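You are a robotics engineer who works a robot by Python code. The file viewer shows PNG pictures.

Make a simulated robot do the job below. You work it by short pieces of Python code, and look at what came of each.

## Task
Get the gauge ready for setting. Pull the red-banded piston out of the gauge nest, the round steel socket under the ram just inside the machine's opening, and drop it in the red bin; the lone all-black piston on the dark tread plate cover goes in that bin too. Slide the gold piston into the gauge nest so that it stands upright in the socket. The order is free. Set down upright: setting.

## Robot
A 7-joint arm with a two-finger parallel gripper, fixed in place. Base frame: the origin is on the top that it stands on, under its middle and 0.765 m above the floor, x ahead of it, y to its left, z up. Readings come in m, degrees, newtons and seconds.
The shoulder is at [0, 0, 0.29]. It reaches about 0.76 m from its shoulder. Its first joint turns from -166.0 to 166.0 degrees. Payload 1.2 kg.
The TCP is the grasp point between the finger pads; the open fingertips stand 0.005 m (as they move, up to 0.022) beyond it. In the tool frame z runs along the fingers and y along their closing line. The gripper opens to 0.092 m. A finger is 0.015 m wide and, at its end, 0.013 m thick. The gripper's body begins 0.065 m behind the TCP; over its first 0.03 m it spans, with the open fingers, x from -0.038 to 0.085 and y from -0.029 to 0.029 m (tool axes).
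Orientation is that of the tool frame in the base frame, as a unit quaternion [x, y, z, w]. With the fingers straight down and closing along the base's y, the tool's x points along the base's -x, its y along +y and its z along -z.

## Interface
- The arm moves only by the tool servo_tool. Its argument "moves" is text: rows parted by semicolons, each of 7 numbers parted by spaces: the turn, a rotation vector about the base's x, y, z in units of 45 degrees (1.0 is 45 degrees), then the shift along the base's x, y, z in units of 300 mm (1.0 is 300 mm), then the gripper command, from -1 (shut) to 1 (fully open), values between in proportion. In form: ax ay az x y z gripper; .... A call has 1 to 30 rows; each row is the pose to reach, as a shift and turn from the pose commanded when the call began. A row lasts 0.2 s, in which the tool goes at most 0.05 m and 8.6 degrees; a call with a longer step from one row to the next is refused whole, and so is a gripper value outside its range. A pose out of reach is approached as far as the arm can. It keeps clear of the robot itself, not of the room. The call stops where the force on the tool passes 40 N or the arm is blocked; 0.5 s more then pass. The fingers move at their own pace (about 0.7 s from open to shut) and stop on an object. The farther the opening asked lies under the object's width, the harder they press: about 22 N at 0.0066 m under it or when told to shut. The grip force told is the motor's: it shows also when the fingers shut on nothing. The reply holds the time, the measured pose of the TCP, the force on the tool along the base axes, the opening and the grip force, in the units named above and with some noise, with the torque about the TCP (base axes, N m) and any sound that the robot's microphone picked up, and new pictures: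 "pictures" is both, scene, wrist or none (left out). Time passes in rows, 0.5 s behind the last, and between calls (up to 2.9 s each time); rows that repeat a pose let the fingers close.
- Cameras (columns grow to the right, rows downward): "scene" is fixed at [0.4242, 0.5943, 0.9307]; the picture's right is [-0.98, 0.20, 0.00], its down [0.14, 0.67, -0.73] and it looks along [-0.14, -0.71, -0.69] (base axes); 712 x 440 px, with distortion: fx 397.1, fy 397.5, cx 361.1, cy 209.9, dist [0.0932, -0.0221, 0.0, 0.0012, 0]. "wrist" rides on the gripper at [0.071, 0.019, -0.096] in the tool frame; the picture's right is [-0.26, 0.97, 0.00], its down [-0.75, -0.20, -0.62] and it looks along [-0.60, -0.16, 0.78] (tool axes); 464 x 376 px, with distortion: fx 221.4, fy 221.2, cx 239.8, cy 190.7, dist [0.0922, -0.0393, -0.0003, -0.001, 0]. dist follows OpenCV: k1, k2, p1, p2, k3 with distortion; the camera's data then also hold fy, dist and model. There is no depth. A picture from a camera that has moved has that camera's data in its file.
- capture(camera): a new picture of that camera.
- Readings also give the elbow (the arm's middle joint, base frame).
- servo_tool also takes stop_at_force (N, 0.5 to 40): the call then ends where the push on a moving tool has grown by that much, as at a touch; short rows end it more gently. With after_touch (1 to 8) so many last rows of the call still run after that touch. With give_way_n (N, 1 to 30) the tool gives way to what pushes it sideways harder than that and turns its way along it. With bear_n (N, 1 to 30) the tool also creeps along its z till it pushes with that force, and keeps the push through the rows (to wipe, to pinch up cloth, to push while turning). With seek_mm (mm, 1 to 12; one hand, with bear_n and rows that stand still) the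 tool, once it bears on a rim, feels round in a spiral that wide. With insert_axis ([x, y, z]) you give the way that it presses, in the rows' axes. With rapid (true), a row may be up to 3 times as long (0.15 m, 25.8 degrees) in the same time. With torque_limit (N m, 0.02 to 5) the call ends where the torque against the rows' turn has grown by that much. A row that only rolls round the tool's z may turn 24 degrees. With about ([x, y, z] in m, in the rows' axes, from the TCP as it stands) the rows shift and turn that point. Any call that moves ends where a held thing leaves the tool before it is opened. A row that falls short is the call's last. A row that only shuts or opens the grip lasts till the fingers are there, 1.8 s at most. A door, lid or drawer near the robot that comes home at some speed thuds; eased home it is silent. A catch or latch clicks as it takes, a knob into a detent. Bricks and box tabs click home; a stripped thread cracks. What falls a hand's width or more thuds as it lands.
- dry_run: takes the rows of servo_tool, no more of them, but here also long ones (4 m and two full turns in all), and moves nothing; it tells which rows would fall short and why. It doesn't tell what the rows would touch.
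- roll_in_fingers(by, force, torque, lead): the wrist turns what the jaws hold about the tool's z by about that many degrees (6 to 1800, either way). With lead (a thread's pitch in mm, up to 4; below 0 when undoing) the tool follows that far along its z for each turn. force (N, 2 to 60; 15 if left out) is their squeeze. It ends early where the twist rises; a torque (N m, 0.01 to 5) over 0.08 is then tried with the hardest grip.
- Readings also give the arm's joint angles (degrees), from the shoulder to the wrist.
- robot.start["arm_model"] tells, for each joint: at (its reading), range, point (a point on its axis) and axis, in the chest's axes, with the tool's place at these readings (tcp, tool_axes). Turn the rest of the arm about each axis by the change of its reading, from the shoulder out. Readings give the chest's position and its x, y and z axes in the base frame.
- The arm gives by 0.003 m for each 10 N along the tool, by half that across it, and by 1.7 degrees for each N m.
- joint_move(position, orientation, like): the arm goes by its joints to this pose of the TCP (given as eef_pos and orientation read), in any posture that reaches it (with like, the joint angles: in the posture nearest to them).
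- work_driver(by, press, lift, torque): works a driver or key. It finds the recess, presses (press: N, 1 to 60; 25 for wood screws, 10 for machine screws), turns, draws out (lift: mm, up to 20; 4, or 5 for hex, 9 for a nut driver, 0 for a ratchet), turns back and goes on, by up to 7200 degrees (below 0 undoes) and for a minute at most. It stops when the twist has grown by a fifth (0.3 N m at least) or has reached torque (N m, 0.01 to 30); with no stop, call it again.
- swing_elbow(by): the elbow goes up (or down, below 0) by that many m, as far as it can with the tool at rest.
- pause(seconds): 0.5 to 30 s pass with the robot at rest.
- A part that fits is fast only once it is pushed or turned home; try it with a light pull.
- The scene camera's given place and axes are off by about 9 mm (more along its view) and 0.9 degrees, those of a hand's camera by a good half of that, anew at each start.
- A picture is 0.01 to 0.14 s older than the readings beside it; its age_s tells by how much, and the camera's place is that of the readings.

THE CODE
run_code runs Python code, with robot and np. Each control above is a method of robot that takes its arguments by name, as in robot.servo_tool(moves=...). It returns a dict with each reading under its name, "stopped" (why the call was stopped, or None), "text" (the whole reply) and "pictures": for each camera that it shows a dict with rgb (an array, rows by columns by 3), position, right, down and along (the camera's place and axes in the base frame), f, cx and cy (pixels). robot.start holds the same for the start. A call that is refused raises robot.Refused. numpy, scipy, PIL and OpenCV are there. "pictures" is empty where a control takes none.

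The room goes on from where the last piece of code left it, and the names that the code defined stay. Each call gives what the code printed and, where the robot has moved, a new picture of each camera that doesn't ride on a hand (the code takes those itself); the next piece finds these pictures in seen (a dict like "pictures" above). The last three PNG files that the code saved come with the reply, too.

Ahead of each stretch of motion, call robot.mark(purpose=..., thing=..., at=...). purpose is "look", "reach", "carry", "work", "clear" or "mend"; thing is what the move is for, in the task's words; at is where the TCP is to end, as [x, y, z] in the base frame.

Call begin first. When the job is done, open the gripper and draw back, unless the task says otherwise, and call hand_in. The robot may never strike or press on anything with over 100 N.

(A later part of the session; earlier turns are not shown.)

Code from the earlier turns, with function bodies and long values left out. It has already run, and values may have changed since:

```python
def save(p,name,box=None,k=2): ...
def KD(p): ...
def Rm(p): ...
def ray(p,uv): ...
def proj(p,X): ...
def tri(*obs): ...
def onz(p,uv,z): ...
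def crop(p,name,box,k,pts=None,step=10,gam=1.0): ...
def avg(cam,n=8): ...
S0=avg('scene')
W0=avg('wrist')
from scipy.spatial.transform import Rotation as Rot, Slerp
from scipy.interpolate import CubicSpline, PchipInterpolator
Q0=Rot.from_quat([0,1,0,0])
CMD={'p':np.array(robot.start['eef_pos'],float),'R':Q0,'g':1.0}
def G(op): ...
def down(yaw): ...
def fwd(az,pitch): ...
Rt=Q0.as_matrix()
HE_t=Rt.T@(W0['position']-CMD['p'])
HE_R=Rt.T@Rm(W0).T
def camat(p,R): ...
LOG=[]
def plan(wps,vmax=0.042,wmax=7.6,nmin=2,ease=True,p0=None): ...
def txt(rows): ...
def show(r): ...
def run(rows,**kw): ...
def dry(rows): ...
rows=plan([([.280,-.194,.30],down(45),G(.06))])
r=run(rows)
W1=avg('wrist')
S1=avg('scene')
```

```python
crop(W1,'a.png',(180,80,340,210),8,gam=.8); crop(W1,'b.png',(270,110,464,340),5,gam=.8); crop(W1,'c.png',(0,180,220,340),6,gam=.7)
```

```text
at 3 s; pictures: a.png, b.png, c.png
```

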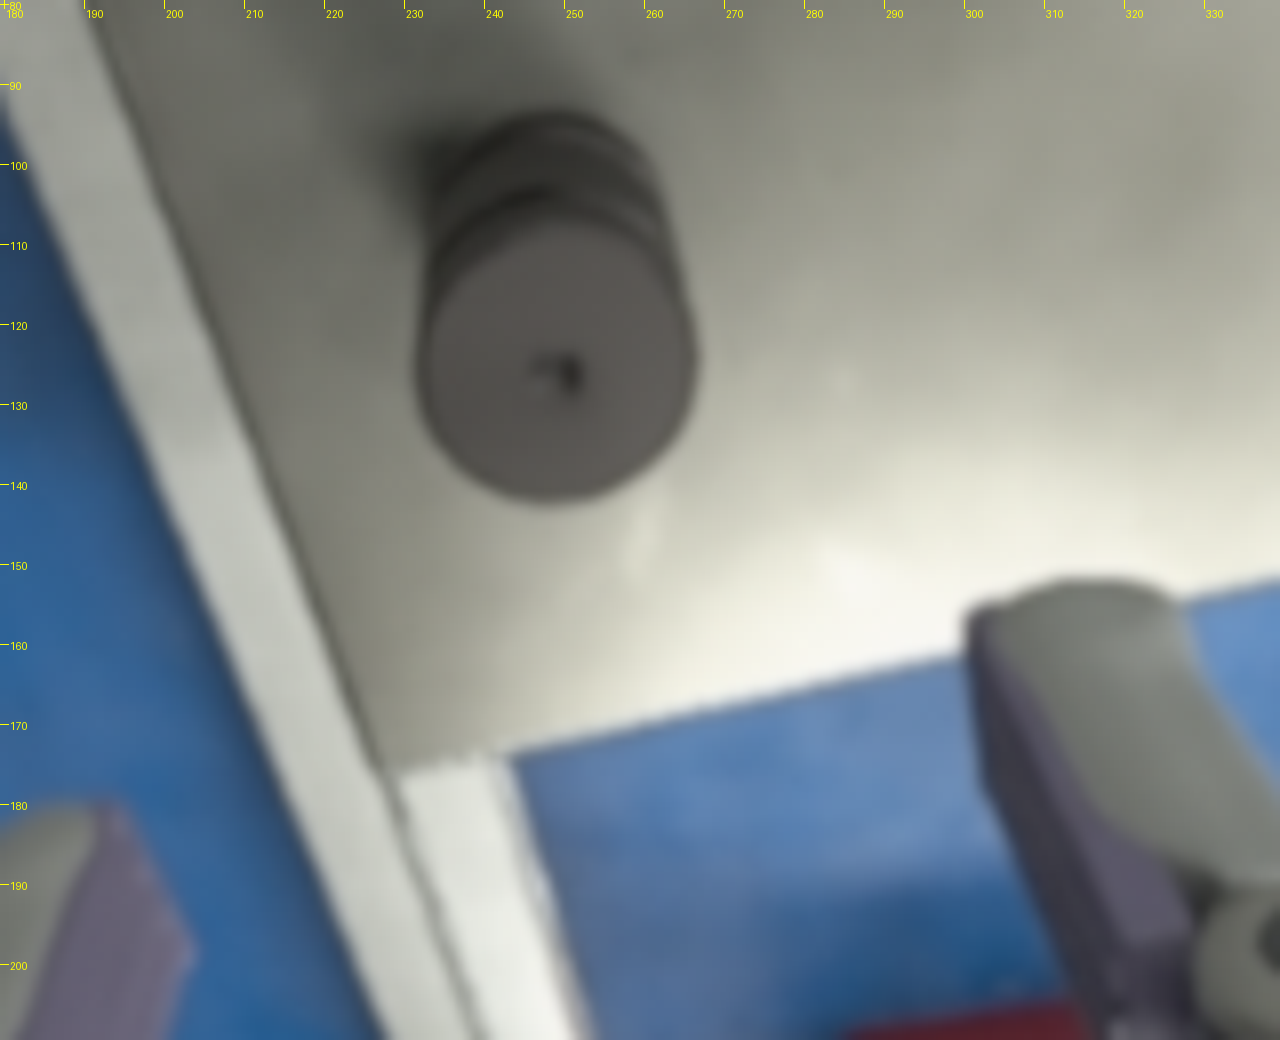

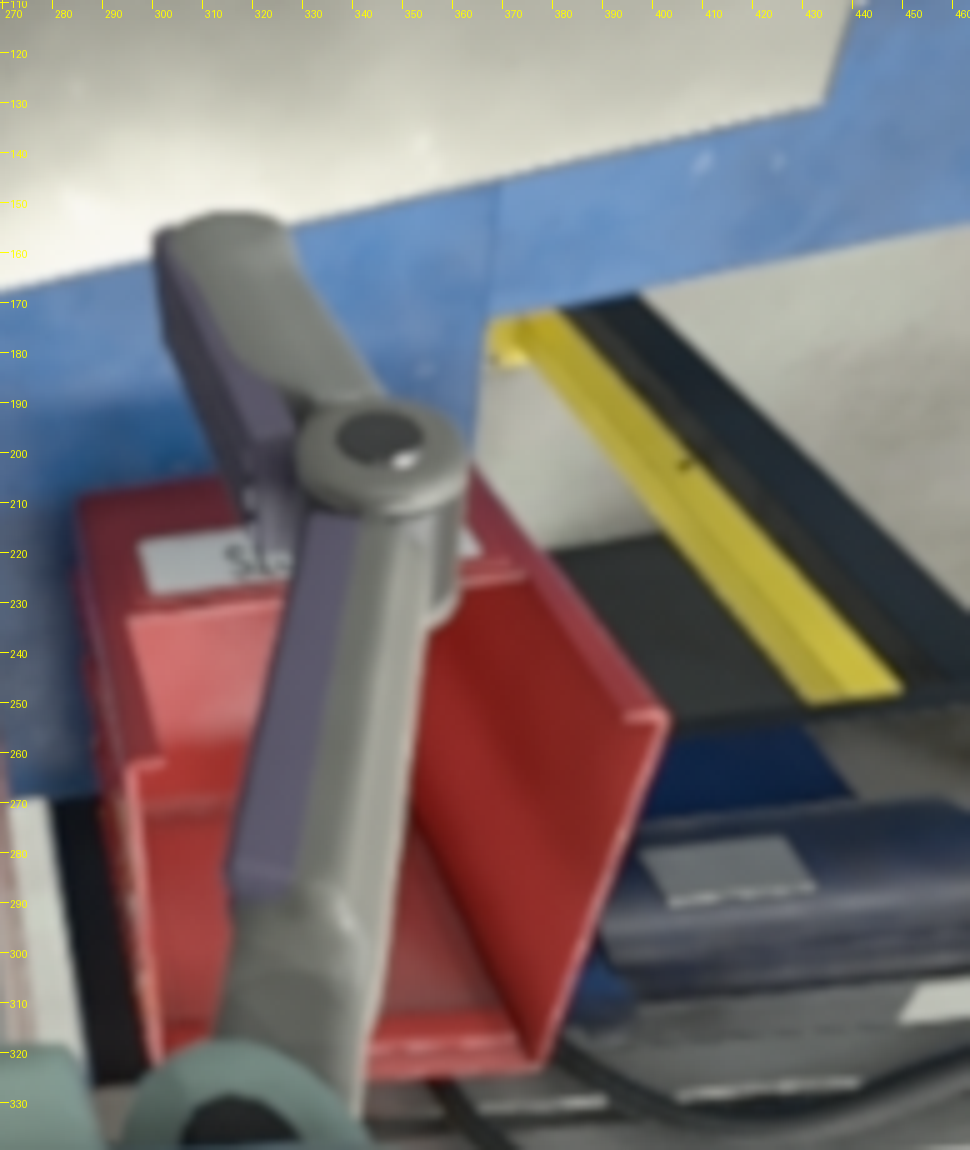

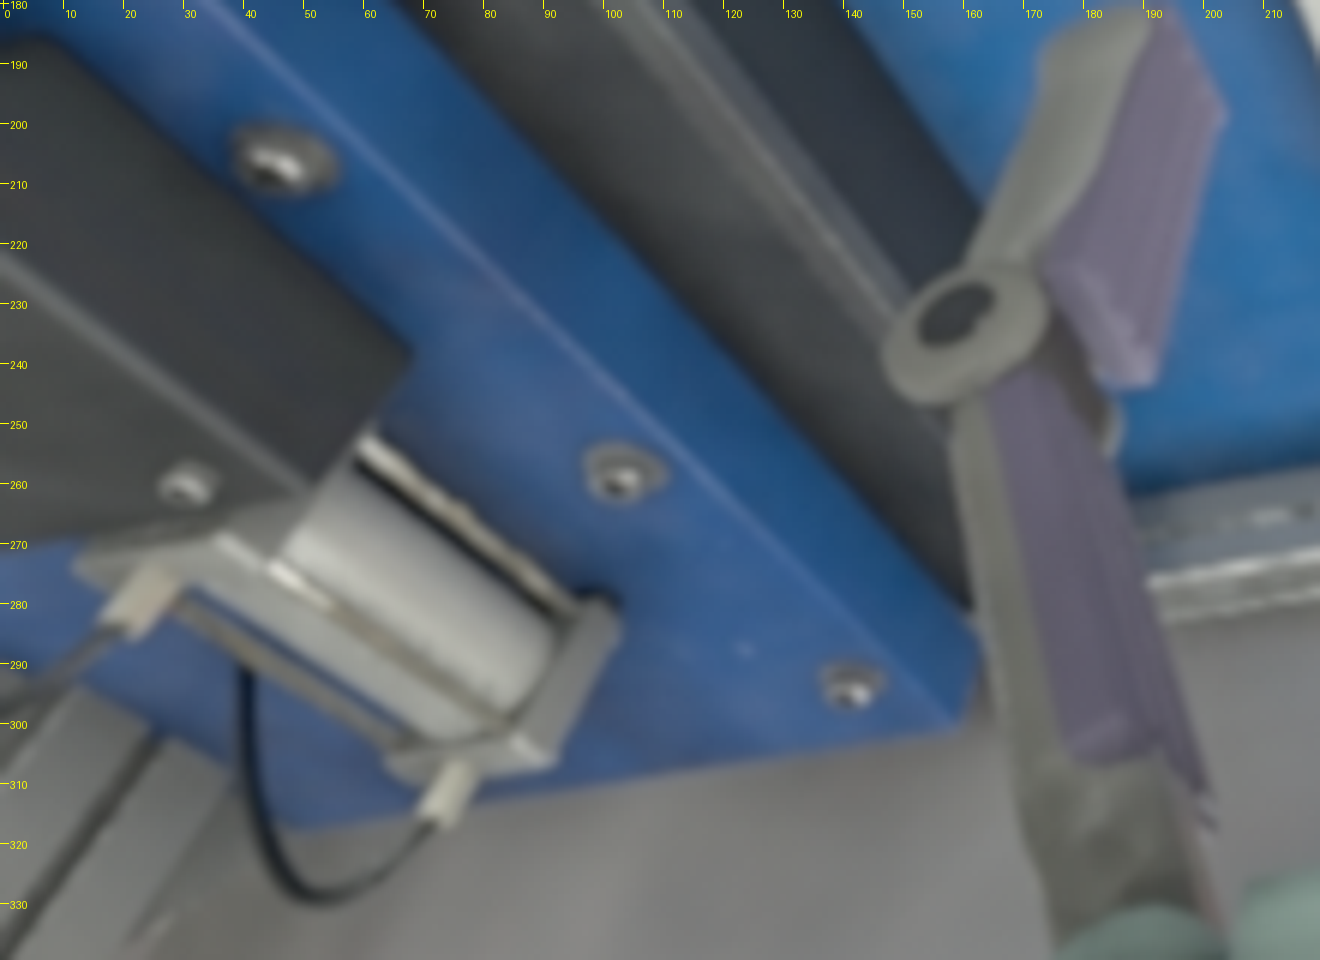

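```python
crop(S1,'a.png',(320,135,390,220),12,gam=.7); crop(W0,'b.png',(190,200,350,310),8,gam=.7); crop(W0,'c.png',(0,100,220,260),6,gam=.7)
```

```text
at 3 s; pictures: a.png, b.png, c.png
```

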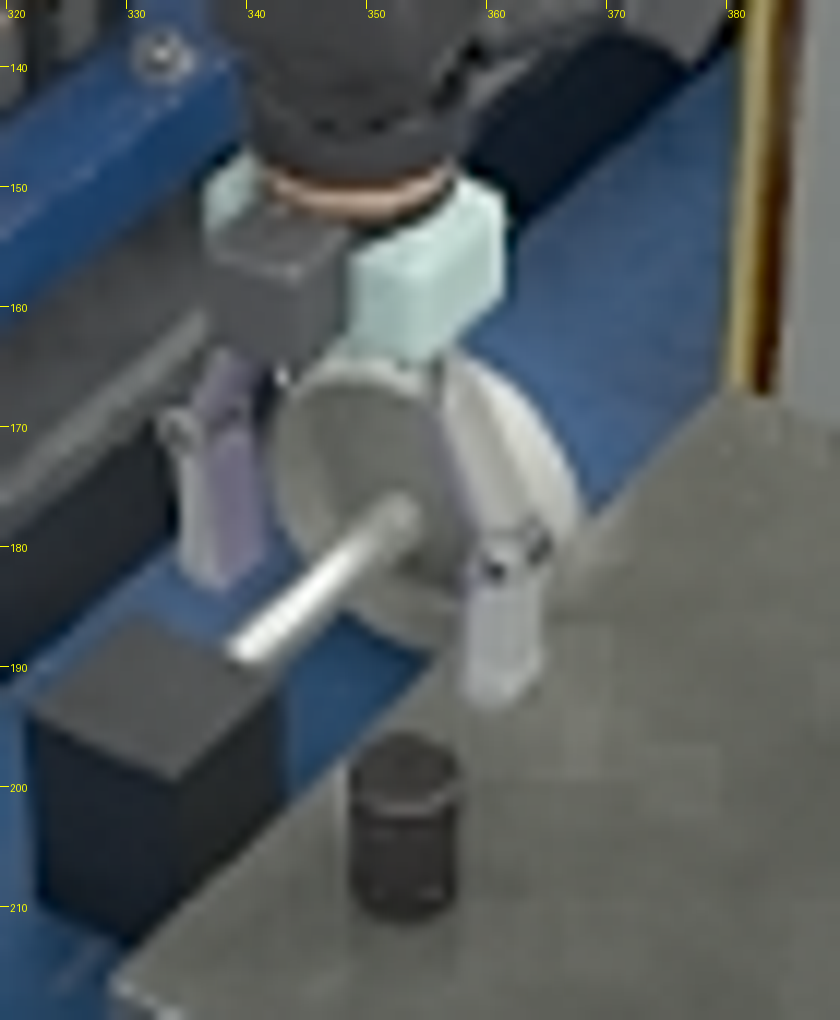

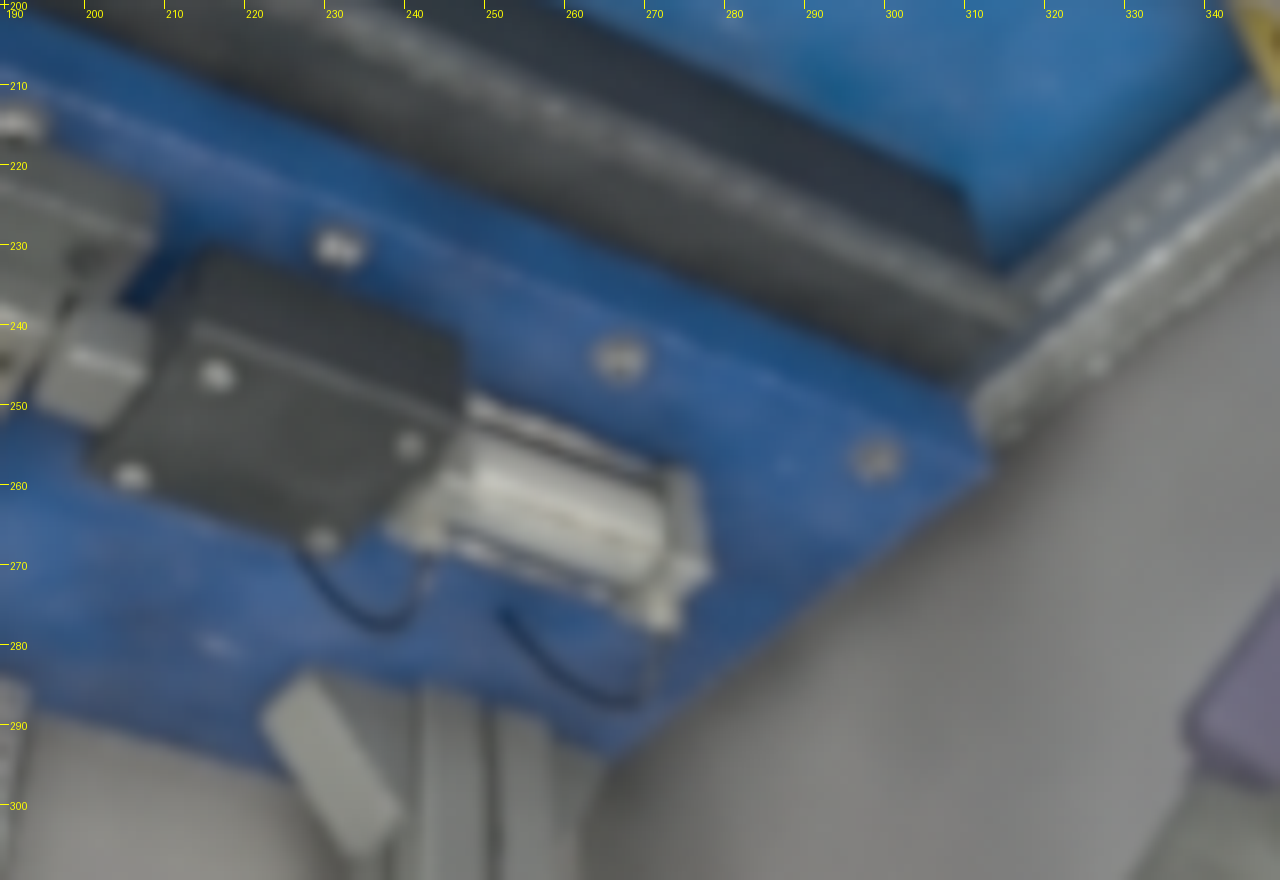

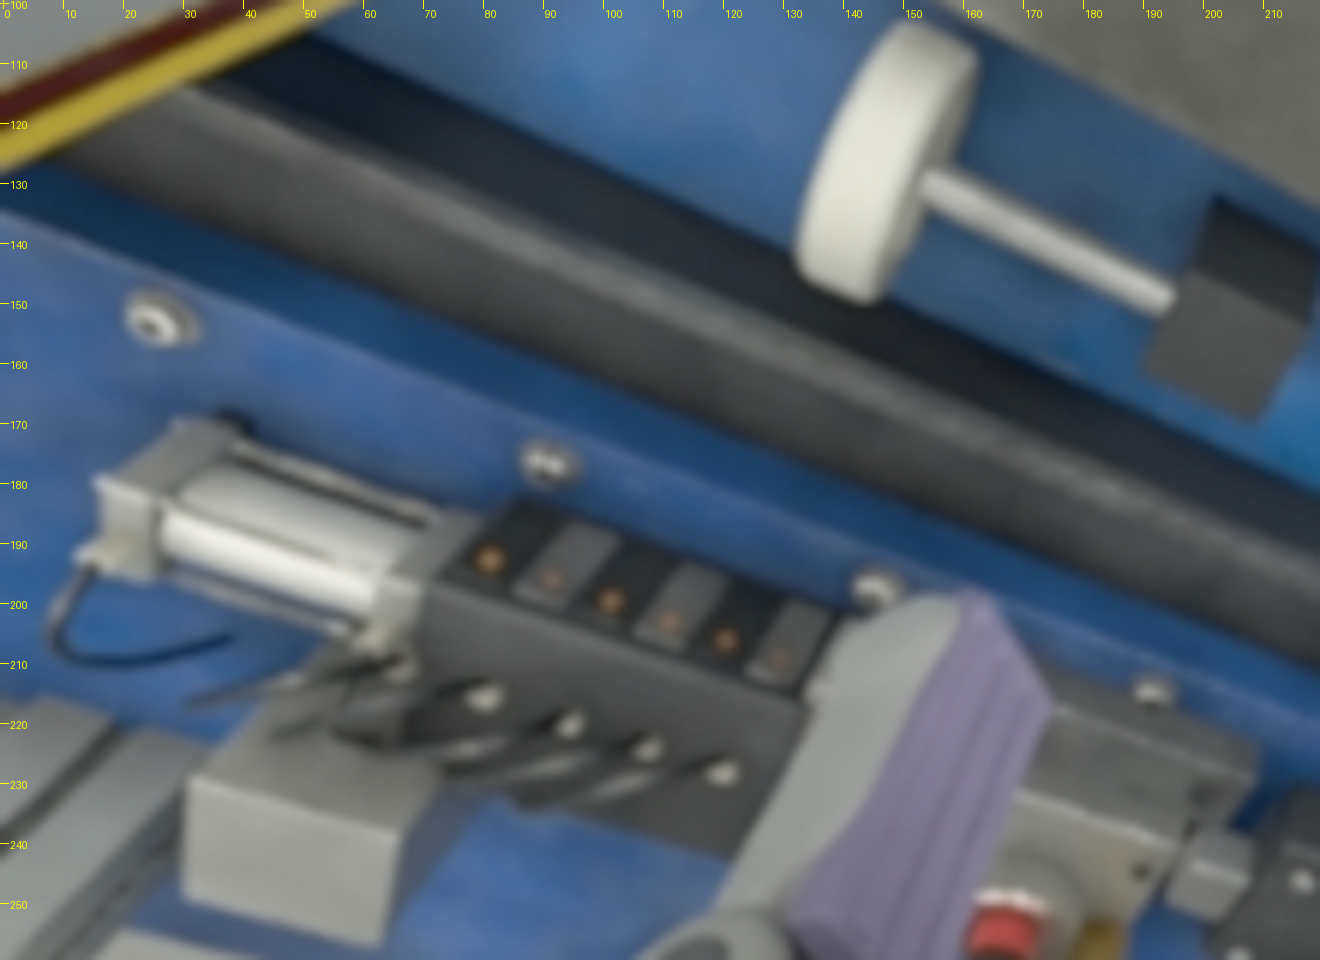

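```python
from scipy.optimize import least_squares
HE_t=np.array([.071,.019,-.096])
V={'S':S0,'W0':W0,'W1':W1}
OBS={
'blacktop':{'S':(353.2,198.6),'W0':(276.2,149),'W1':(249.0,124.8)},
'c1':{'S':(328.8,216.6),'W0':(288.3,170),'W1':(226.3,176.7)},
'c2':{'S':(389,245.5),'W0':(369.3,75.7),'W1':(434.5,130.3)},
'c3':{'S':(379.5,166.8),'W0':(151.5,96.3)},
'b0':{'S':(266.5,189.8),'W0':(231.8,230.5),'W1':(46.3,206.5)},
'bl1':{'S':(238.6,211.2),'W0':(267,244.3),'W1':(103,258.5)},
'bl2':{'W0':(299,257),'W1':(141.5,294)},
'b1':{'S':(291,171),'W0':(191.5,215)},
'b2':{'S':(313.0,154.7),'W0':(145.3,197.8)},
'b3':{'S':(333,139.3),'W0':(90.8,176.8)},
'b4':{'S':(351,125.3),'W0':(25.7,153)},
'scr1':{'S':(263,171.2),'W0':(216.6,246.3)},'scr2':{'S':(247.7,164),'W0':(205.8,259)},
'scr3':{'S':(245.3,183.5),'W0':(240.6,255.2),'W1':(30.7,260.3)},'scr4':{'S':(230.5,176),'W0':(229.8,267)},
'k1':{'S':(333.7,199.5),'W0':(217.3,154.5),'W1':(119,52)},'k2':{'S':(321.7,193.5),'W0':(207.8,170.3),'W1':(74.5,66.3)},'k3':{'S':(330.7,186),'W0':(189.5,161.2)},
'bintipR':{'S':(346,303.3),'W0':(445.5,134.5),'W1':(394.5,252.5)},'bintipL':{'S':(303.3,274.7),'W1':(302,262)},'binfarR':{'S':(271.3,393.5),'W1':(377,323.5)},'binfarL':{'S':(219,349),'W0':(437,229)},
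'platec':{'W0':(313.8,258.3),'W1':(159.3,300.7)},
'redtop':{'S':(259.5,140.7),'W0':(164.8,262.5)},'goldtop':{'S':(248,148.5),'W0':(180.3,265.5)},'hole':{'S':(262.6,161.8),'W0':(189.7,244.7)},'blk':{'S':(277,168.6),'W0':(199.8,231.8)},
'ramtip':{'S':(249.7,87.5),'W0':(136.5,348.5)},'bluescrew':{'S':(271.8,74.8),'W0':(102.3,355.2)},'plscrew':{'S':(246.3,92.3),'W0':(96,311.5)},
}
LEVEL=[['c1','c2','c3'],['b0','bl1','bl2','b1','b2','b3','b4'],['scr1','scr2','scr3','scr4'],['k1','k2','k3'],['bintipR','bintipL','binfarR','binfarL']]
def corr(p,x):
    c=dict(p); M=Rm(p).T
    c['position']=np.array(p['position'])+M@x[3:6]; A=M@Rot.from_rotvec(x[:3]).as_matrix()
    c.update(right=A[:,0],down=A[:,1],along=A[:,2]); return c
def fproj(p,X):
    c=Rm(p)@(np.array(X)-p['position']); x,y=c[0]/c[2],c[1]/c[2]; k1,k2,p1,p2,k3=p['dist']; r=x*x+y*y; s=1+k1*r+k2*r*r
    return np.array([p['f']*(x*s+2*p1*x*y+p2*(r+2*x*x))+p['cx'],p['fy']*(y*s+p1*(r+2*y*y)+2*p2*x*y)+p['cy']])
def toolof(p):
    M=Rm(p).T@HE_R.T; return p['position']-M@HE_t,M
WT=dict(W0); WT.update(position=HE_t,right=HE_R[:,0],down=HE_R[:,1],along=HE_R[:,2])
FING=[(.03,[(194,179.7),(203.8,198.5),(300.3,156),(302.3,178.5)]),(.046,[(162.5,197.7),(175.2,217),(339.3,160.8),(339.7,185)])]
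def BA(verbose=True):
    names=list(OBS); wv=[k for k in V if k!='S']
    X0=np.array([tri(*[(V[v],uv) for v,uv in OBS[n].items()])[0] for n in names])
    nx=16+6*len(wv)
    def cams(x):
        C={'S':corr(V['S'],x[:6])}
        for i,v in enumerate(wv): C[v]=corr(corr(V[v],x[16+6*i:22+6*i]),x[6:12])
        return C
    def res(x):
        C=cams(x); P=dict(zip(names,x[nx:].reshape(-1,3))); r=[]
        for n in names:
            for v,uv in OBS[n].items(): r+=list((fproj(C[v],P[n])-uv)/.5)
        for L in LEVEL:
            z=np.array([P[n][2] for n in L]); r+=list((z-z.mean())/.0007)
        r+=list(x[:3]/np.radians(.6))+list(x[3:6]/.007)+list(x[6:9]/np.radians(.4))+list(x[9:12]/.0035)
        for i in range(len(wv)): r+=list(x[16+6*i:19+6*i]/np.radians(.08))+list(x[19+6*i:22+6*i]/.0005)
        c=corr(WT,x[6:12])
        for j,(h,uvs) in enumerate(FING):
            for (sx,sy),uv in zip([(1,-1),(-1,-1),(1,1),(-1,1)],uvs): r+=list((fproj(c,[sx*x[14],sy*(h+x[15]),x[12+j]])-uv)/1.0)
        r+=[(x[13]-.005)/.002,(x[14]-.007)/.001,x[15]/.0007]
        t,M=toolof(W1)
        for sx,uv in [(-1,(338,183.7)),(1,(341.2,180.8))]: r+=list((fproj(C['S'],t+M@[sx*x[14],-.03,x[12]])-uv)/.8)
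        return np.array(r)
    x0=np.r_[np.zeros(12),.012,.005,.007,0,np.zeros(6*len(wv)),X0.ravel()]
    s=least_squares(res,x0,loss='soft_l1',x_scale=.01); x=s.x
    cov=np.linalg.inv(s.jac.T@s.jac); sd=np.sqrt(np.diag(cov))
    C=cams(x); P=dict(zip(names,x[nx:].reshape(-1,3)))
    print('cost',s.cost,'scene',np.degrees(x[:3]),x[3:6],'wrist',np.degrees(x[6:9]),x[9:12],sd[9:12],'fing',x[12:16])
    if verbose:
        for i,n in enumerate(names): print(n,P[n],sd[nx+3*i:nx+3*i+3],{v:(fproj(C[v],P[n])-uv).round(1).tolist() for v,uv in OBS[n].items()})
    return x,C,P
xb,C,P=BA()
```

```text
cost 21.02117939973595 scene [ 0.3637  1.072  -0.2869] [-0.0027 -0.0116 -0.    ] wrist [ 0.2869 -0.092  -0.3381] [-0.004  -0.005   0.0048] [0.0005 0.0015 0.0021] fing [0.0157 0.0039 0.0075 0.0003]
blacktop [ 0.2673 -0.1978  0.2349] [0.001  0.0008 0.0031] {'S': [0.2, 0.3], 'W0': [-0.5, 0.4], 'W1': [0.2, 0.0]}
c1 [ 0.338  -0.1808  0.1991] [0.0012 0.001  0.0028] {'S': [-0.1, -0.2], 'W0': [-0.4, 0.1], 'W1': [0.3, 0.1]}
c2 [ 0.2052 -0.0479  0.1996] [0.0011 0.0011 0.0027] {'S': [0.4, -0.0], 'W0': [0.2, -0.2], 'W1': [-0.3, -0.0]}
c3 [ 0.1484 -0.3694  0.1992] [0.0014 0.0016 0.0028] {'S': [0.7, -0.1], 'W0': [0.0, 0.2]}
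b0 [ 0.4969 -0.3429  0.1826] [0.002  0.0017 0.0031] {'S': [0.0, 0.2], 'W0': [-0.2, -0.2], 'W1': [-0.0, 0.1]}
bl1 [ 0.5748 -0.2662  0.1826] [0.0022 0.0018 0.0031] {'S': [-0.1, -0.1], 'W0': [-0.3, 0.0], 'W1': [0.2, 0.0]}
bl2 [ 0.6527 -0.188   0.1826] [0.0035 0.0021 0.0032] {'W0': [0.0, 0.1], 'W1': [-0.0, -0.1]}
b1 [ 0.4196 -0.4209  0.1825] [0.002  0.002  0.0032] {'S': [0.1, 0.0], 'W0': [-0.0, 0.1]}
b2 [ 0.3422 -0.4982  0.1825] [0.0021 0.0022 0.0032] {'S': [-0.1, -0.5], 'W0': [0.1, -0.2]}
b3 [ 0.2638 -0.5745  0.1825] [0.0021 0.0025 0.0032] {'S': [-0.1, -0.3], 'W0': [0.1, -0.1]}
b4 [ 0.1872 -0.6525  0.1826] [0.0024 0.0031 0.0032] {'S': [-0.5, -0.2], 'W0': [0.0, -0.3]}
scr1 [ 0.4996 -0.3804  0.2231] [0.0021 0.002  0.0031] {'S': [0.0, 0.1], 'W0': [-0.0, 0.0]}
scr2 [ 0.5421 -0.424   0.223 ] [0.0024 0.0023 0.0032] {'S': [0.1, 0.1], 'W0': [-0.0, 0.1]}
scr3 [ 0.5492 -0.3325  0.2228] [0.0023 0.0017 0.0031] {'S': [0.2, 0.1], 'W0': [0.0, -0.1], 'W1': [-0.1, 0.2]}
scr4 [ 0.5905 -0.3738  0.2232] [0.0025 0.0023 0.0032] {'S': [-0.2, 0.1], 'W0': [-0.1, -0.2]}
k1 [ 0.3034 -0.3188  0.1338] [0.0013 0.0014 0.0034] {'S': [0.2, 0.1], 'W0': [0.9, -0.1], 'W1': [-0.2, -0.0]}
k2 [ 0.3378 -0.3532  0.1339] [0.0016 0.0017 0.0035] {'S': [-0.5, 0.2], 'W0': [1.0, 0.2], 'W1': [-0.0, -0.3]}
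k3 [ 0.3033 -0.386   0.1338] [0.0018 0.0019 0.0035] {'S': [-0.1, -0.2], 'W0': [0.1, -0.1]}
bintipR [0.3413 0.0886 0.189 ] [0.0016 0.0016 0.0029] {'S': [-0.3, -0.1], 'W0': [-0.2, -0.4], 'W1': [0.2, 0.4]}
bintipL [ 0.4248 -0.0069  0.1897] [0.0015 0.0016 0.0029] {'S': [-0.1, 0.2], 'W1': [-0.0, -0.2]}
binfarR [0.5078 0.2488 0.1899] [0.0023 0.0025 0.0031] {'S': [-0.0, 0.1], 'W1': [-0.1, -0.4]}
binfarL [0.6049 0.1383 0.1885] [0.0024 0.0028 0.0031] {'S': [-0.1, -0.7], 'W0': [0.7, 0.1]}
platec [ 0.6873 -0.1475  0.1707] [0.0109 0.0029 0.0065] {'W0': [-0.3, 0.3], 'W1': [0.2, -0.0]}
redtop [ 0.5024 -0.5132  0.2423] [0.0027 0.0028 0.0037] {'S': [0.0, 0.1], 'W0': [-0.0, 0.0]}
goldtop [ 0.5389 -0.4913  0.232 ] [0.0028 0.0028 0.0037] {'S': [0.1, 0.2], 'W0': [-0.1, 0.1]}
hole [ 0.5009 -0.4557  0.2024] [0.0026 0.0026 0.0038] {'S': [0.1, 0.2], 'W0': [-0.1, 0.2]}
blk [ 0.4599 -0.4121  0.2034] [0.0023 0.0023 0.0036] {'S': [0.1, 0.1], 'W0': [-0.0, 0.1]}
ramtip [ 0.5008 -0.513   0.4174] [0.0028 0.0025 0.0031] {'S': [-0.0, -0.4], 'W0': [0.1, -0.1]}
bluescrew [ 0.4359 -0.5222  0.4442] [0.0027 0.0025 0.003 ] {'S': [-0.0, -0.0], 'W0': [0.0, -0.0]}
plscrew [ 0.5251 -0.668   0.3258] [0.0033 0.0037 0.0037] {'S': [0.0, 0.4], 'W0': [-0.1, 0.2]}
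at 3 s; pictures: none, as the robot has not moved
```

```python
def uv_(p): return np.array([(p[0]-p[1])/2**.5,(p[0]+p[1])/2**.5,p[2]])
def xy_(u,v,z): return np.array([(u+v)/2**.5,(v-u)/2**.5,z])
for n in P: print(n,uv_(P[n]))
print('floor',uv_(tri((C['S'],(243.5,366.5)),(C['W0'],(410,194)))[0]))
for n,a,b in [('curtain L foot',(346,203.5),(242,245)),('sill',(343,199),(253,249.5))]:
    X,e=tri((C['W0'],a),(C['W1'],b));print(n,uv_(X),e)
for z in (.075,.1,.115):
    print(z,'postL',[uv_(onz(C['W1'],a,z)) for a in [(238,244),(252,249),(265,249)]],'S',uv_(onz(C['S'],(258,296),z)),uv_(onz(C['S'],(232,335),z)))
    print(z,'postR',[uv_(onz(C['W0'],a,z)) for a in [(108,73),(111,47)]])
a=onz(C['W1'],(231.5,125),.235);b=onz(C['W1'],(266.7,124),.235);print('dia',np.linalg.norm(a-b))
```

```text
blacktop [0.3288 0.0491 0.2349]
c1 [0.3669 0.1112 0.1991]
c2 [0.179  0.1112 0.1996]
c3 [ 0.3662 -0.1563  0.1992]
b0 [0.5938 0.109  0.1826]
bl1 [0.5947 0.2182 0.1826]
bl2 [0.5945 0.3286 0.1826]
b1 [ 0.5943 -0.0009  0.1825]
b2 [ 0.5943 -0.1103  0.1825]
b3 [ 0.5927 -0.2197  0.1825]
b4 [ 0.5938 -0.329   0.1826]
scr1 [0.6223 0.0843 0.2231]
scr2 [0.6831 0.0835 0.223 ]
scr3 [0.6234 0.1533 0.2228]
scr4 [0.6819 0.1532 0.2232]
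k1 [ 0.4399 -0.0109  0.1338]
k2 [ 0.4886 -0.0109  0.1339]
k3 [ 0.4874 -0.0585  0.1338]
bintipR [0.1787 0.304  0.189 ]
bintipL [0.3053 0.2955 0.1897]
binfarR [0.1832 0.535  0.1899]
binfarL [0.3299 0.5256 0.1885]
platec [0.5903 0.3817 0.1707]
redtop [ 0.7181 -0.0077  0.2423]
goldtop [0.7285 0.0337 0.232 ]
hole [0.6765 0.032  0.2024]
blk [0.6166 0.0338 0.2034]
ramtip [ 0.7169 -0.0086  0.4174]
bluescrew [ 0.6775 -0.0611  0.4442]
plscrew [ 0.8437 -0.101   0.3258]
floor [0.3154 0.5001 0.0856]
curtain L foot [0.4292 0.3991 0.0634] [0.0066, 0.0066]
sill [0.38   0.2883 0.1627] [0.0035, 0.0035]
0.075 postL [array([0.4274, 0.3714, 0.075 ]), array([0.4014, 0.3964, 0.075 ]), array([0.3729, 0.4038, 0.075 ])] S [0.4228 0.3466 0.075 ] [0.3969 0.4581 0.075 ]
0.075 postR [array([ 0.4209, -0.2622,  0.075 ]), array([ 0.3737, -0.2646,  0.075 ])]
0.1 postL [array([0.4187, 0.3409, 0.1   ]), array([0.3948, 0.364 , 0.1   ]), array([0.3686, 0.3707, 0.1   ])] S [0.4072 0.3573 0.1   ] [0.3821 0.4655 0.1   ]
0.1 postR [array([ 0.41  , -0.2533,  0.1   ]), array([ 0.3651, -0.2556,  0.1   ])]
0.115 postL [array([0.4135, 0.3226, 0.115 ]), array([0.3908, 0.3445, 0.115 ]), array([0.366 , 0.3509, 0.115 ])] S [0.3979 0.3636 0.115 ] [0.3733 0.47   0.115 ]
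0.115 postR [array([ 0.4034, -0.248 ,  0.115 ]), array([ 0.36  , -0.2502,  0.115 ])]
dia 0.02508917256613618
at 3 s; pictures: none, as the robot has not moved
```

```python
CMD['p']=toolof(W1)[0].copy(); print(CMD['p'])
tp=np.array([.2673,-.1978,.229])
robot.mark(purpose='reach',thing='all-black piston',at=tp.tolist())
rows=plan([(tp+[0.001,0,.035],down(45),G(.055)),(tp,down(45),G(.05))],vmax=.025)
rows+=[(tp,down(45),G(.012))]
r=run(rows)
W2=avg('wrist')
def cw(p): return corr(p,xb[6:12])
print(toolof(W2)[0])
crop(W2,'w.png',(0,0,464,376),3,step=20,gam=.8,pts=proj(cw(W2),[P['blacktop'],toolof(W2)[0]]))
crop(seen['scene'] if False else avg('scene',3),'a.png',(310,150,400,240),10,gam=.7)
```

```text
[ 0.2791 -0.1931  0.3002]
{'stopped': None, 'clock': 4.6, 'eef_pos': [0.2678, -0.1967, 0.2285], 'orientation': [-0.382, 0.924, 0.001, -0.001], 'contact_force': [-0.7, 1.1, 1.5], 'torque': [-0.01, -0.04, -0.04], 'opening': 0.026, 'grasp_force': 22.0, 'joint angles': [43.5, 14.3, 8.9, 113.2, 3.7, 52.9, -82.8], 'elbow': [0.0761, -0.0669, 0.5634]}
[ 0.2672 -0.198   0.2277]
at 5 s; pictures: scene, w.png, a.png
```

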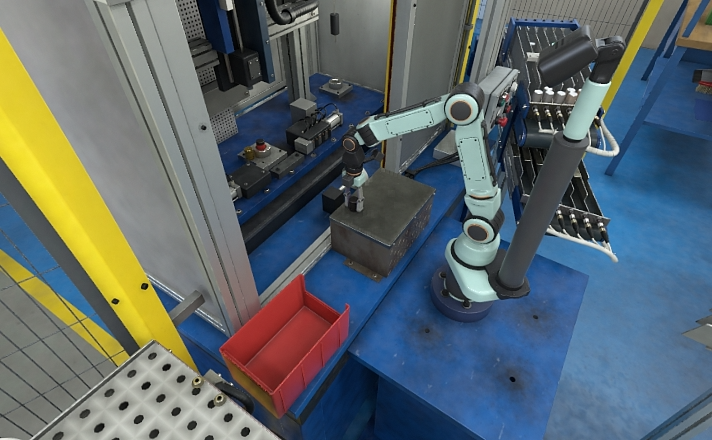

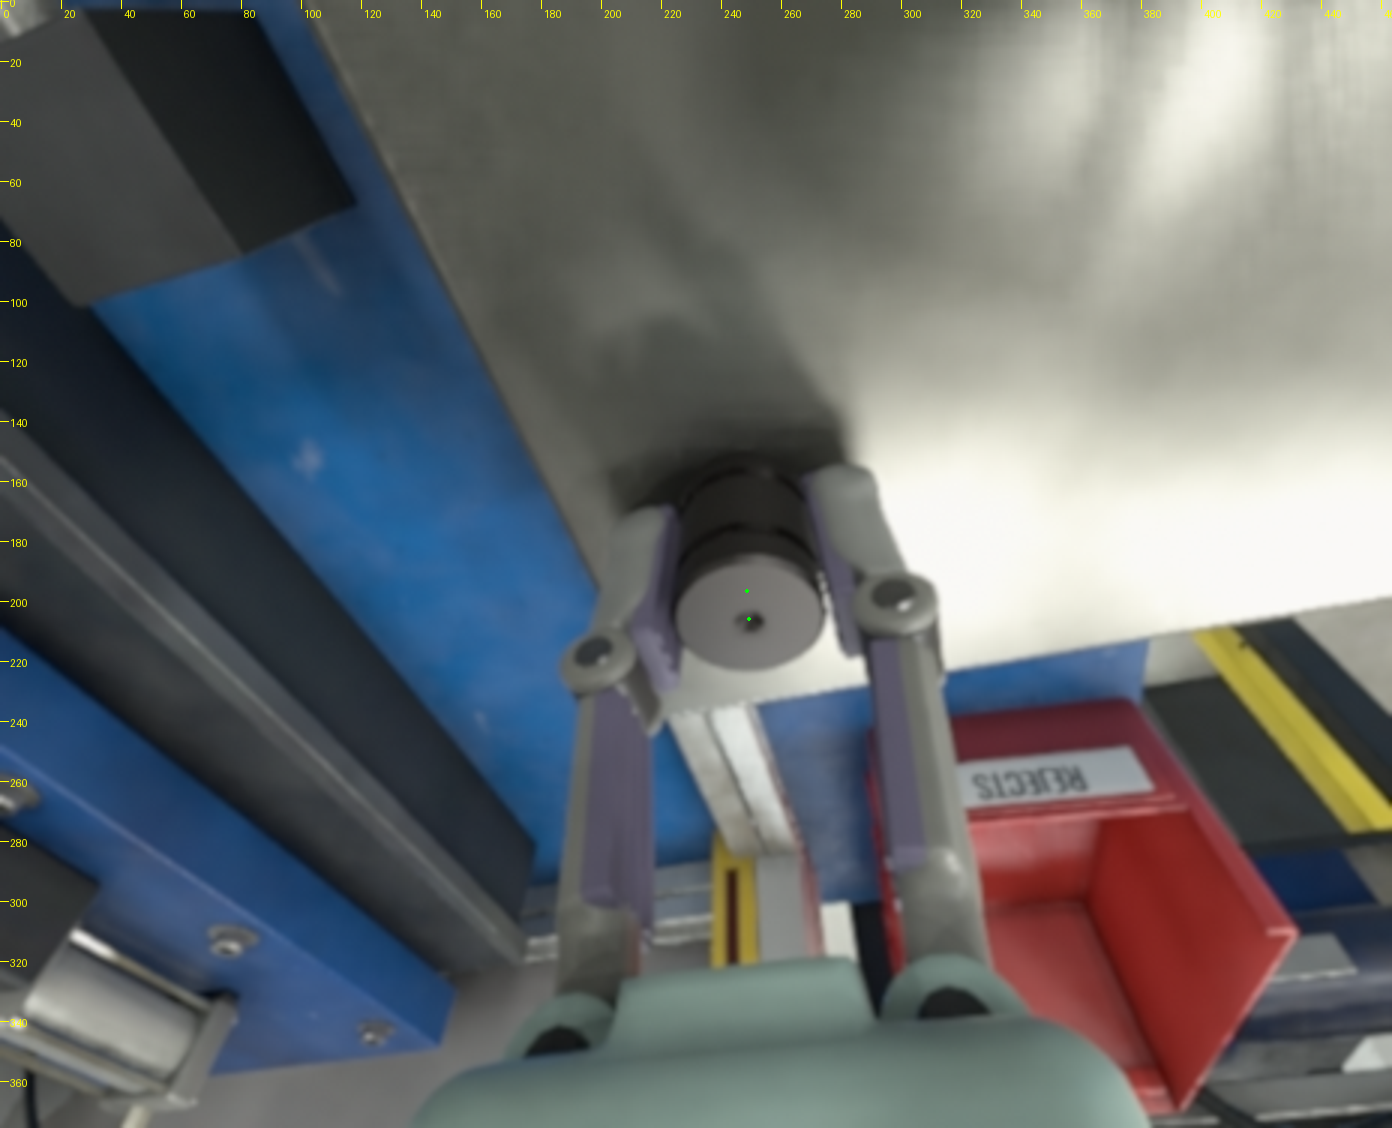

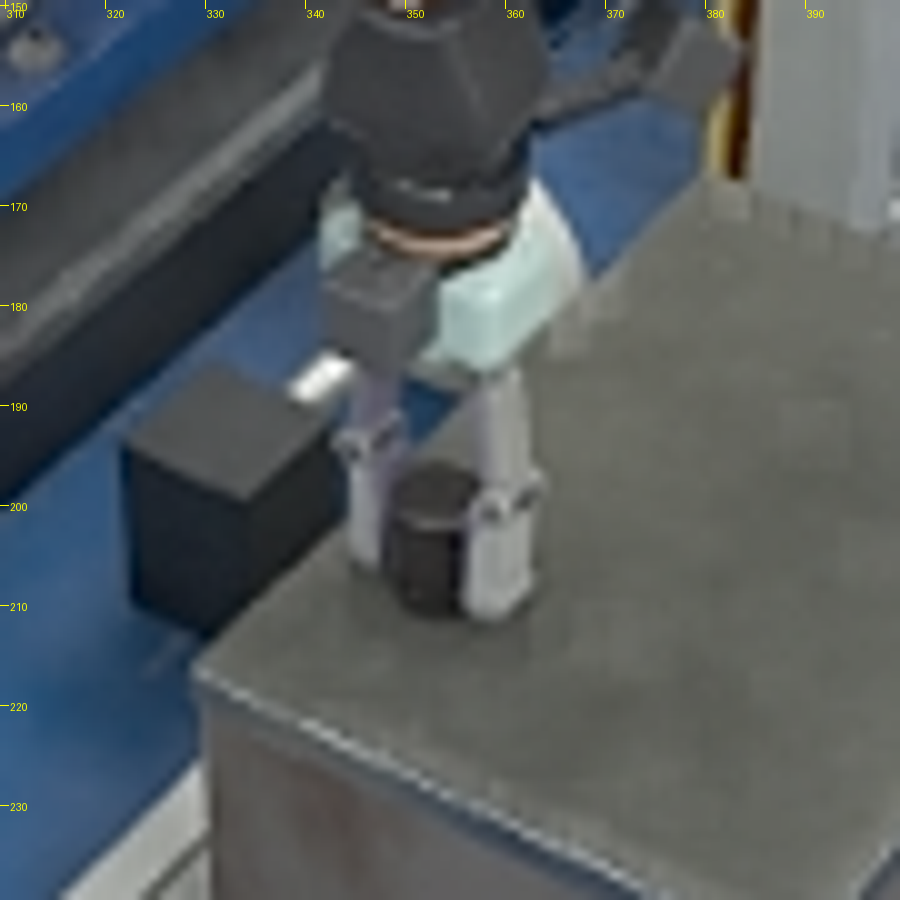

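```python
dp=xy_(.252,.45,.14); print(dp)
g=CMD['g']
rows=plan([(CMD['p']+[.005,.01,.045],down(48),g),(xy_(.28,.24,.295),down(72),g),(xy_(.255,.425,.25),down(92),g),(dp,down(95),g)])
print(len(rows)); d=dry(rows)
robot.mark(purpose='carry',thing='all-black piston',at=dp.tolist())
r=run(rows)
W3=avg('wrist',3)
crop(W3,'w.png',(0,0,464,376),2,step=20,gam=.8)
```

```text
[0.4964 0.14   0.14  ]
15
every row is in reach
clock: 6.4
eef_pos: [0.3411, -0.0728, 0.2924]
orientation: [-0.547, 0.837, -0.002, -0.001]
contact_force: [-0.8, -0.1, 0.1]
torque: [0.05, -0.02, 0.01]
opening: 0.0123
grasp_force: 0.0
joint angles: [25.5, 12.3, 17.8, 101.6, 10.2, 66.4, -83.6]
elbow: [0.0853, -0.0327, 0.5671]
joints allow a turn about the tool's z of: [280.0, -90.0]
chest position: [0.0004, 0.0002, 0.2901]
chest axes: [[1.0, 0.0001, 0.0], [-0.0001, 1.0, 0.0], [0.0, 0.0, 1.0]]
heard: thud
stopped in row 7: the held thing left the tool; the commanded pose is now the measured one
at 7 s; pictures: scene, w.png
```

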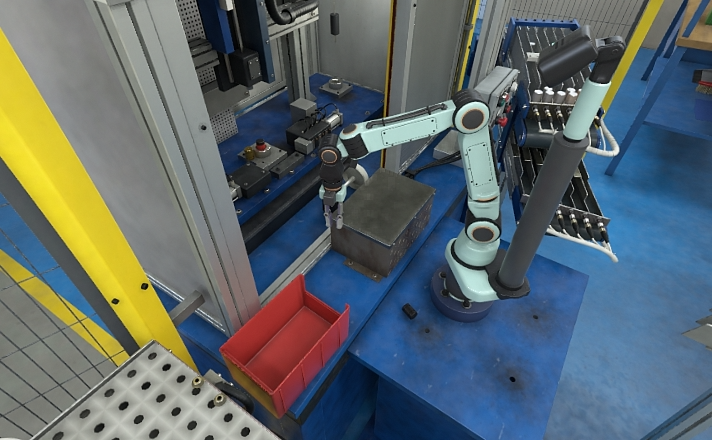

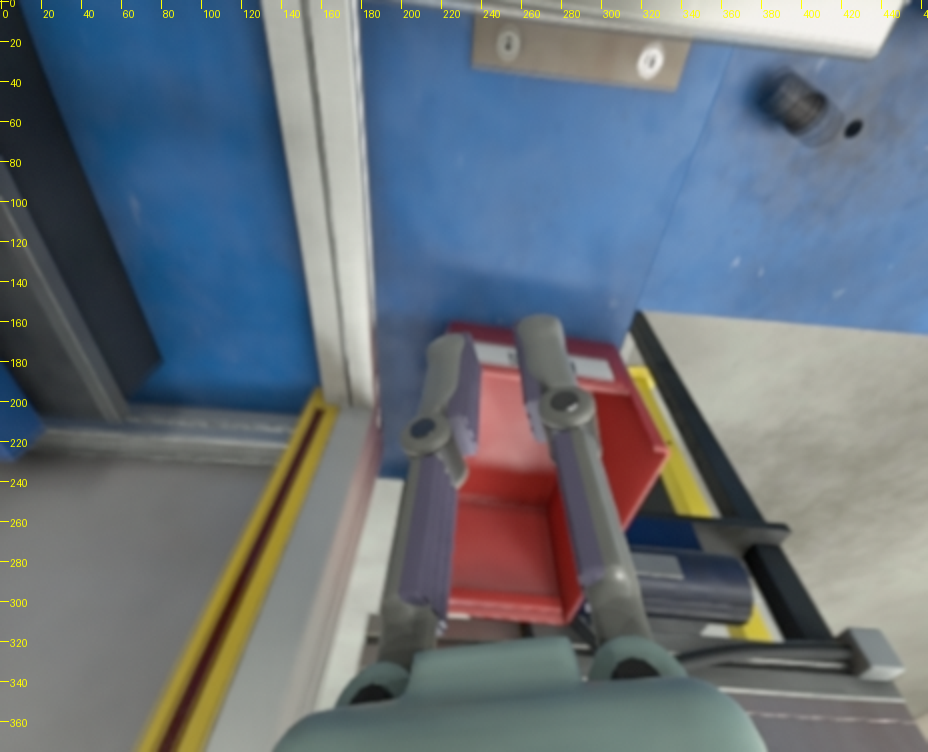

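```python
S4=avg('scene',4);W4=avg('wrist',4)
crop(S4,'s.png',(0,0,712,440),2,step=20); crop(W4,'w.png',(0,0,464,376),2,step=20,gam=.8); crop(W2,'a.png',(180,130,330,260),9,gam=.55)
```

```text
at 7 s; pictures: s.png, w.png, a.png
```

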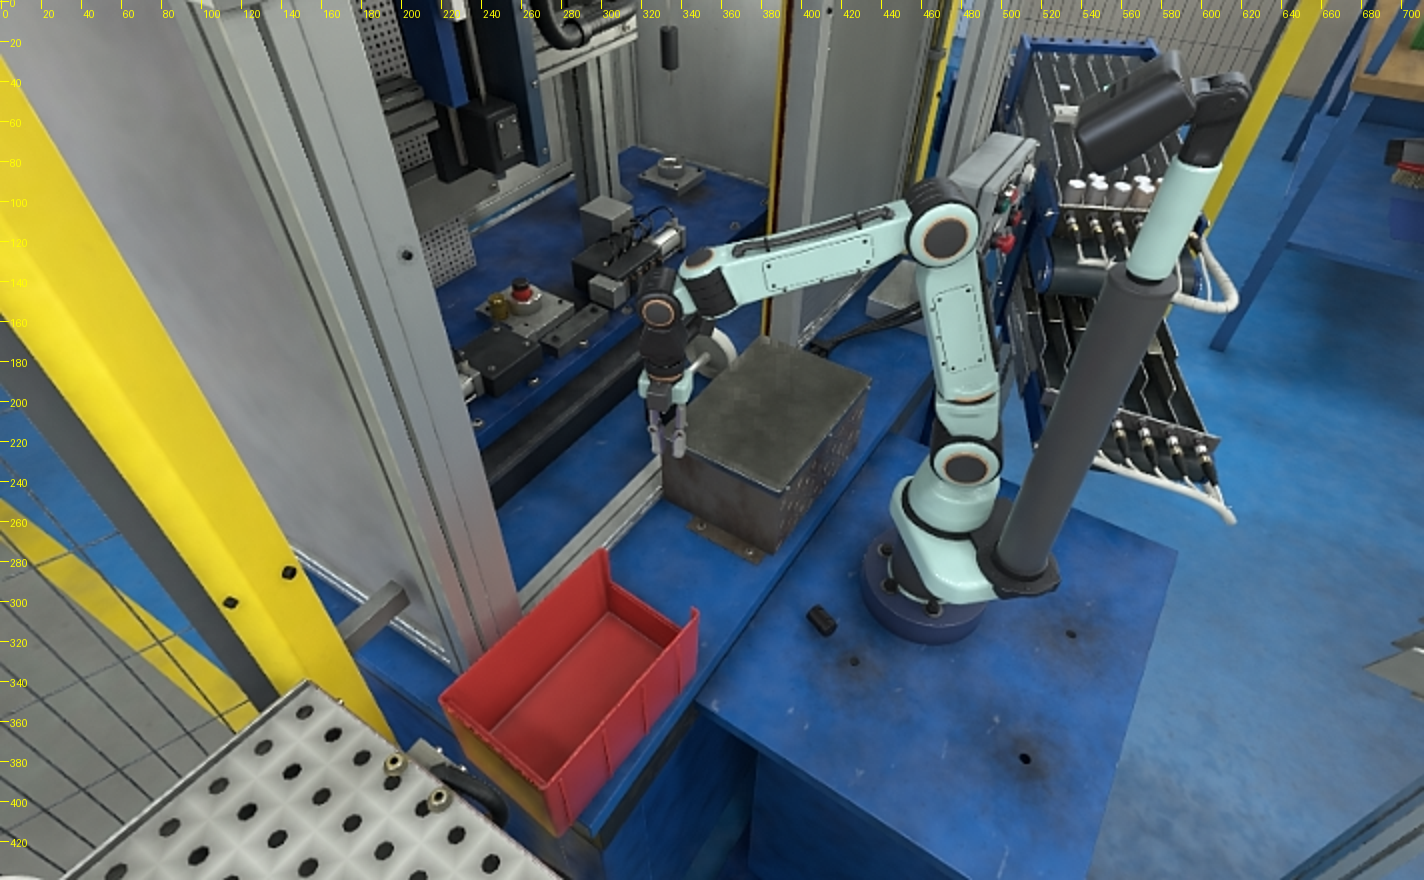

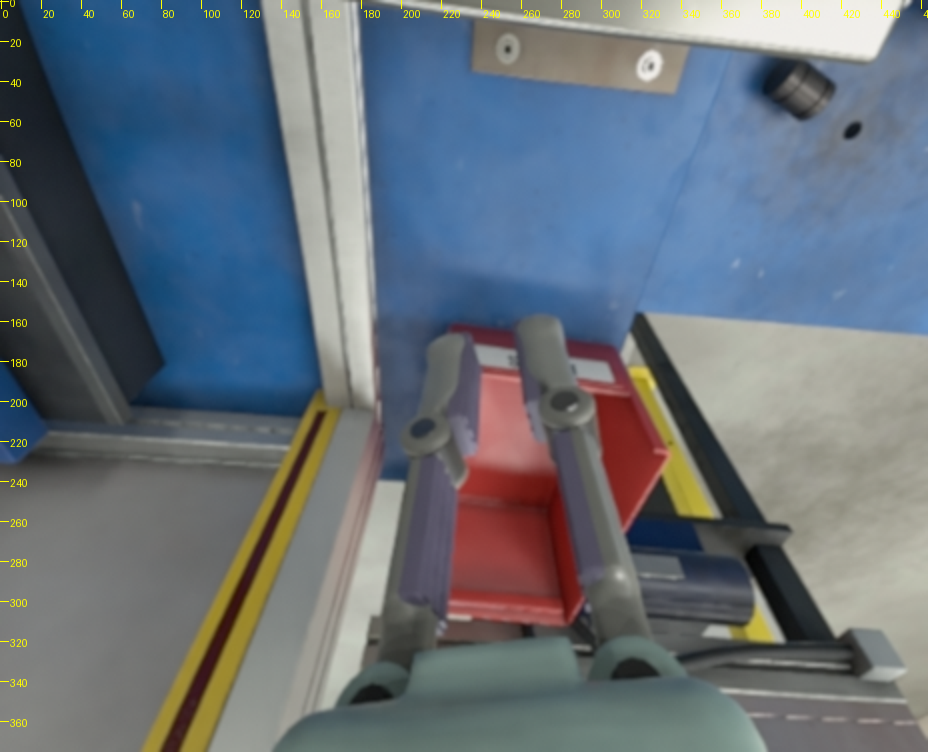

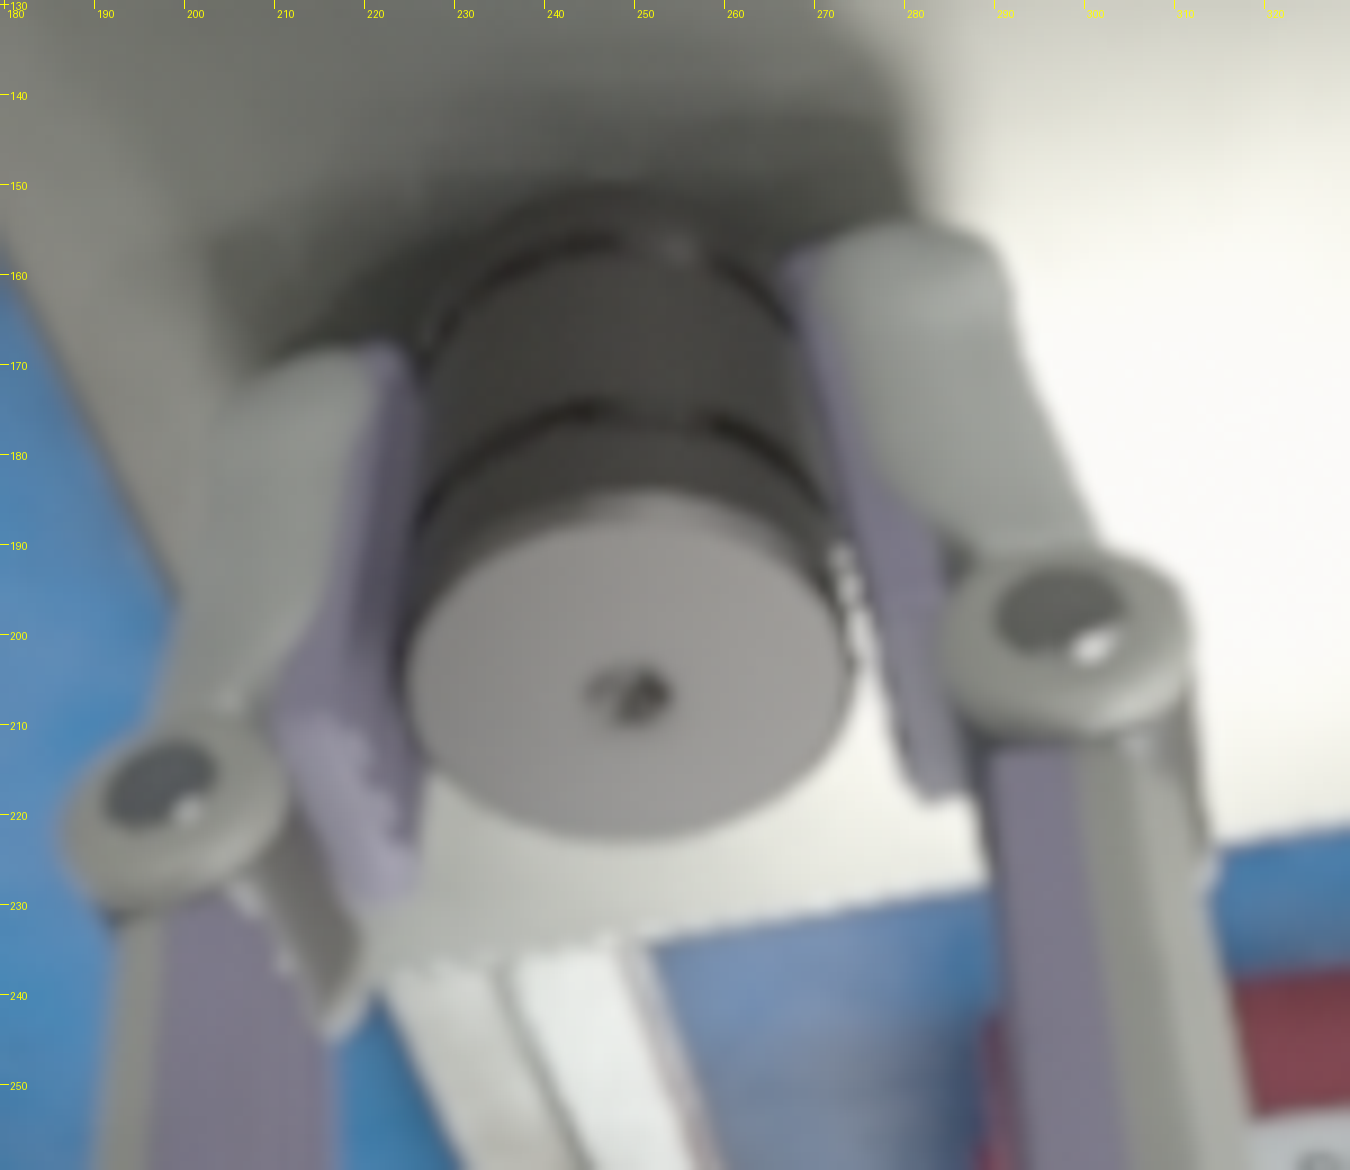

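```python
S5=avg('scene',8);W5=avg('wrist',8)
crop(S5,'s.png',(340,250,480,370),9,gam=.75); crop(W5,'w.png',(300,0,464,180),6,gam=.75)
cS=corr(S5,xb[:6]);c5=cw(W5)
X,e=tri((cS,(410.5,309.7)),(c5,(399.3,44.2)));print(X,uv_(X),e)
X,e=tri((cS,(427,330.4)),(c5,(426,64.8)));print('hole',X,uv_(X),e)
print(np.abs(S5['rgb']-S4['rgb'])[295:325,395:425].max(),np.abs(W5['rgb']-W4['rgb'])[20:70,370:430].max())
```

```text
[0.1551 0.0268 0.0144] [0.0907 0.1286 0.0144] [0.0002, 0.0002]
hole [ 0.127   0.0847 -0.0012] [ 0.0299  0.1497 -0.0012] [0.0002, 0.0002]
1.625 2.75
at 7 s; pictures: s.png, w.png
```

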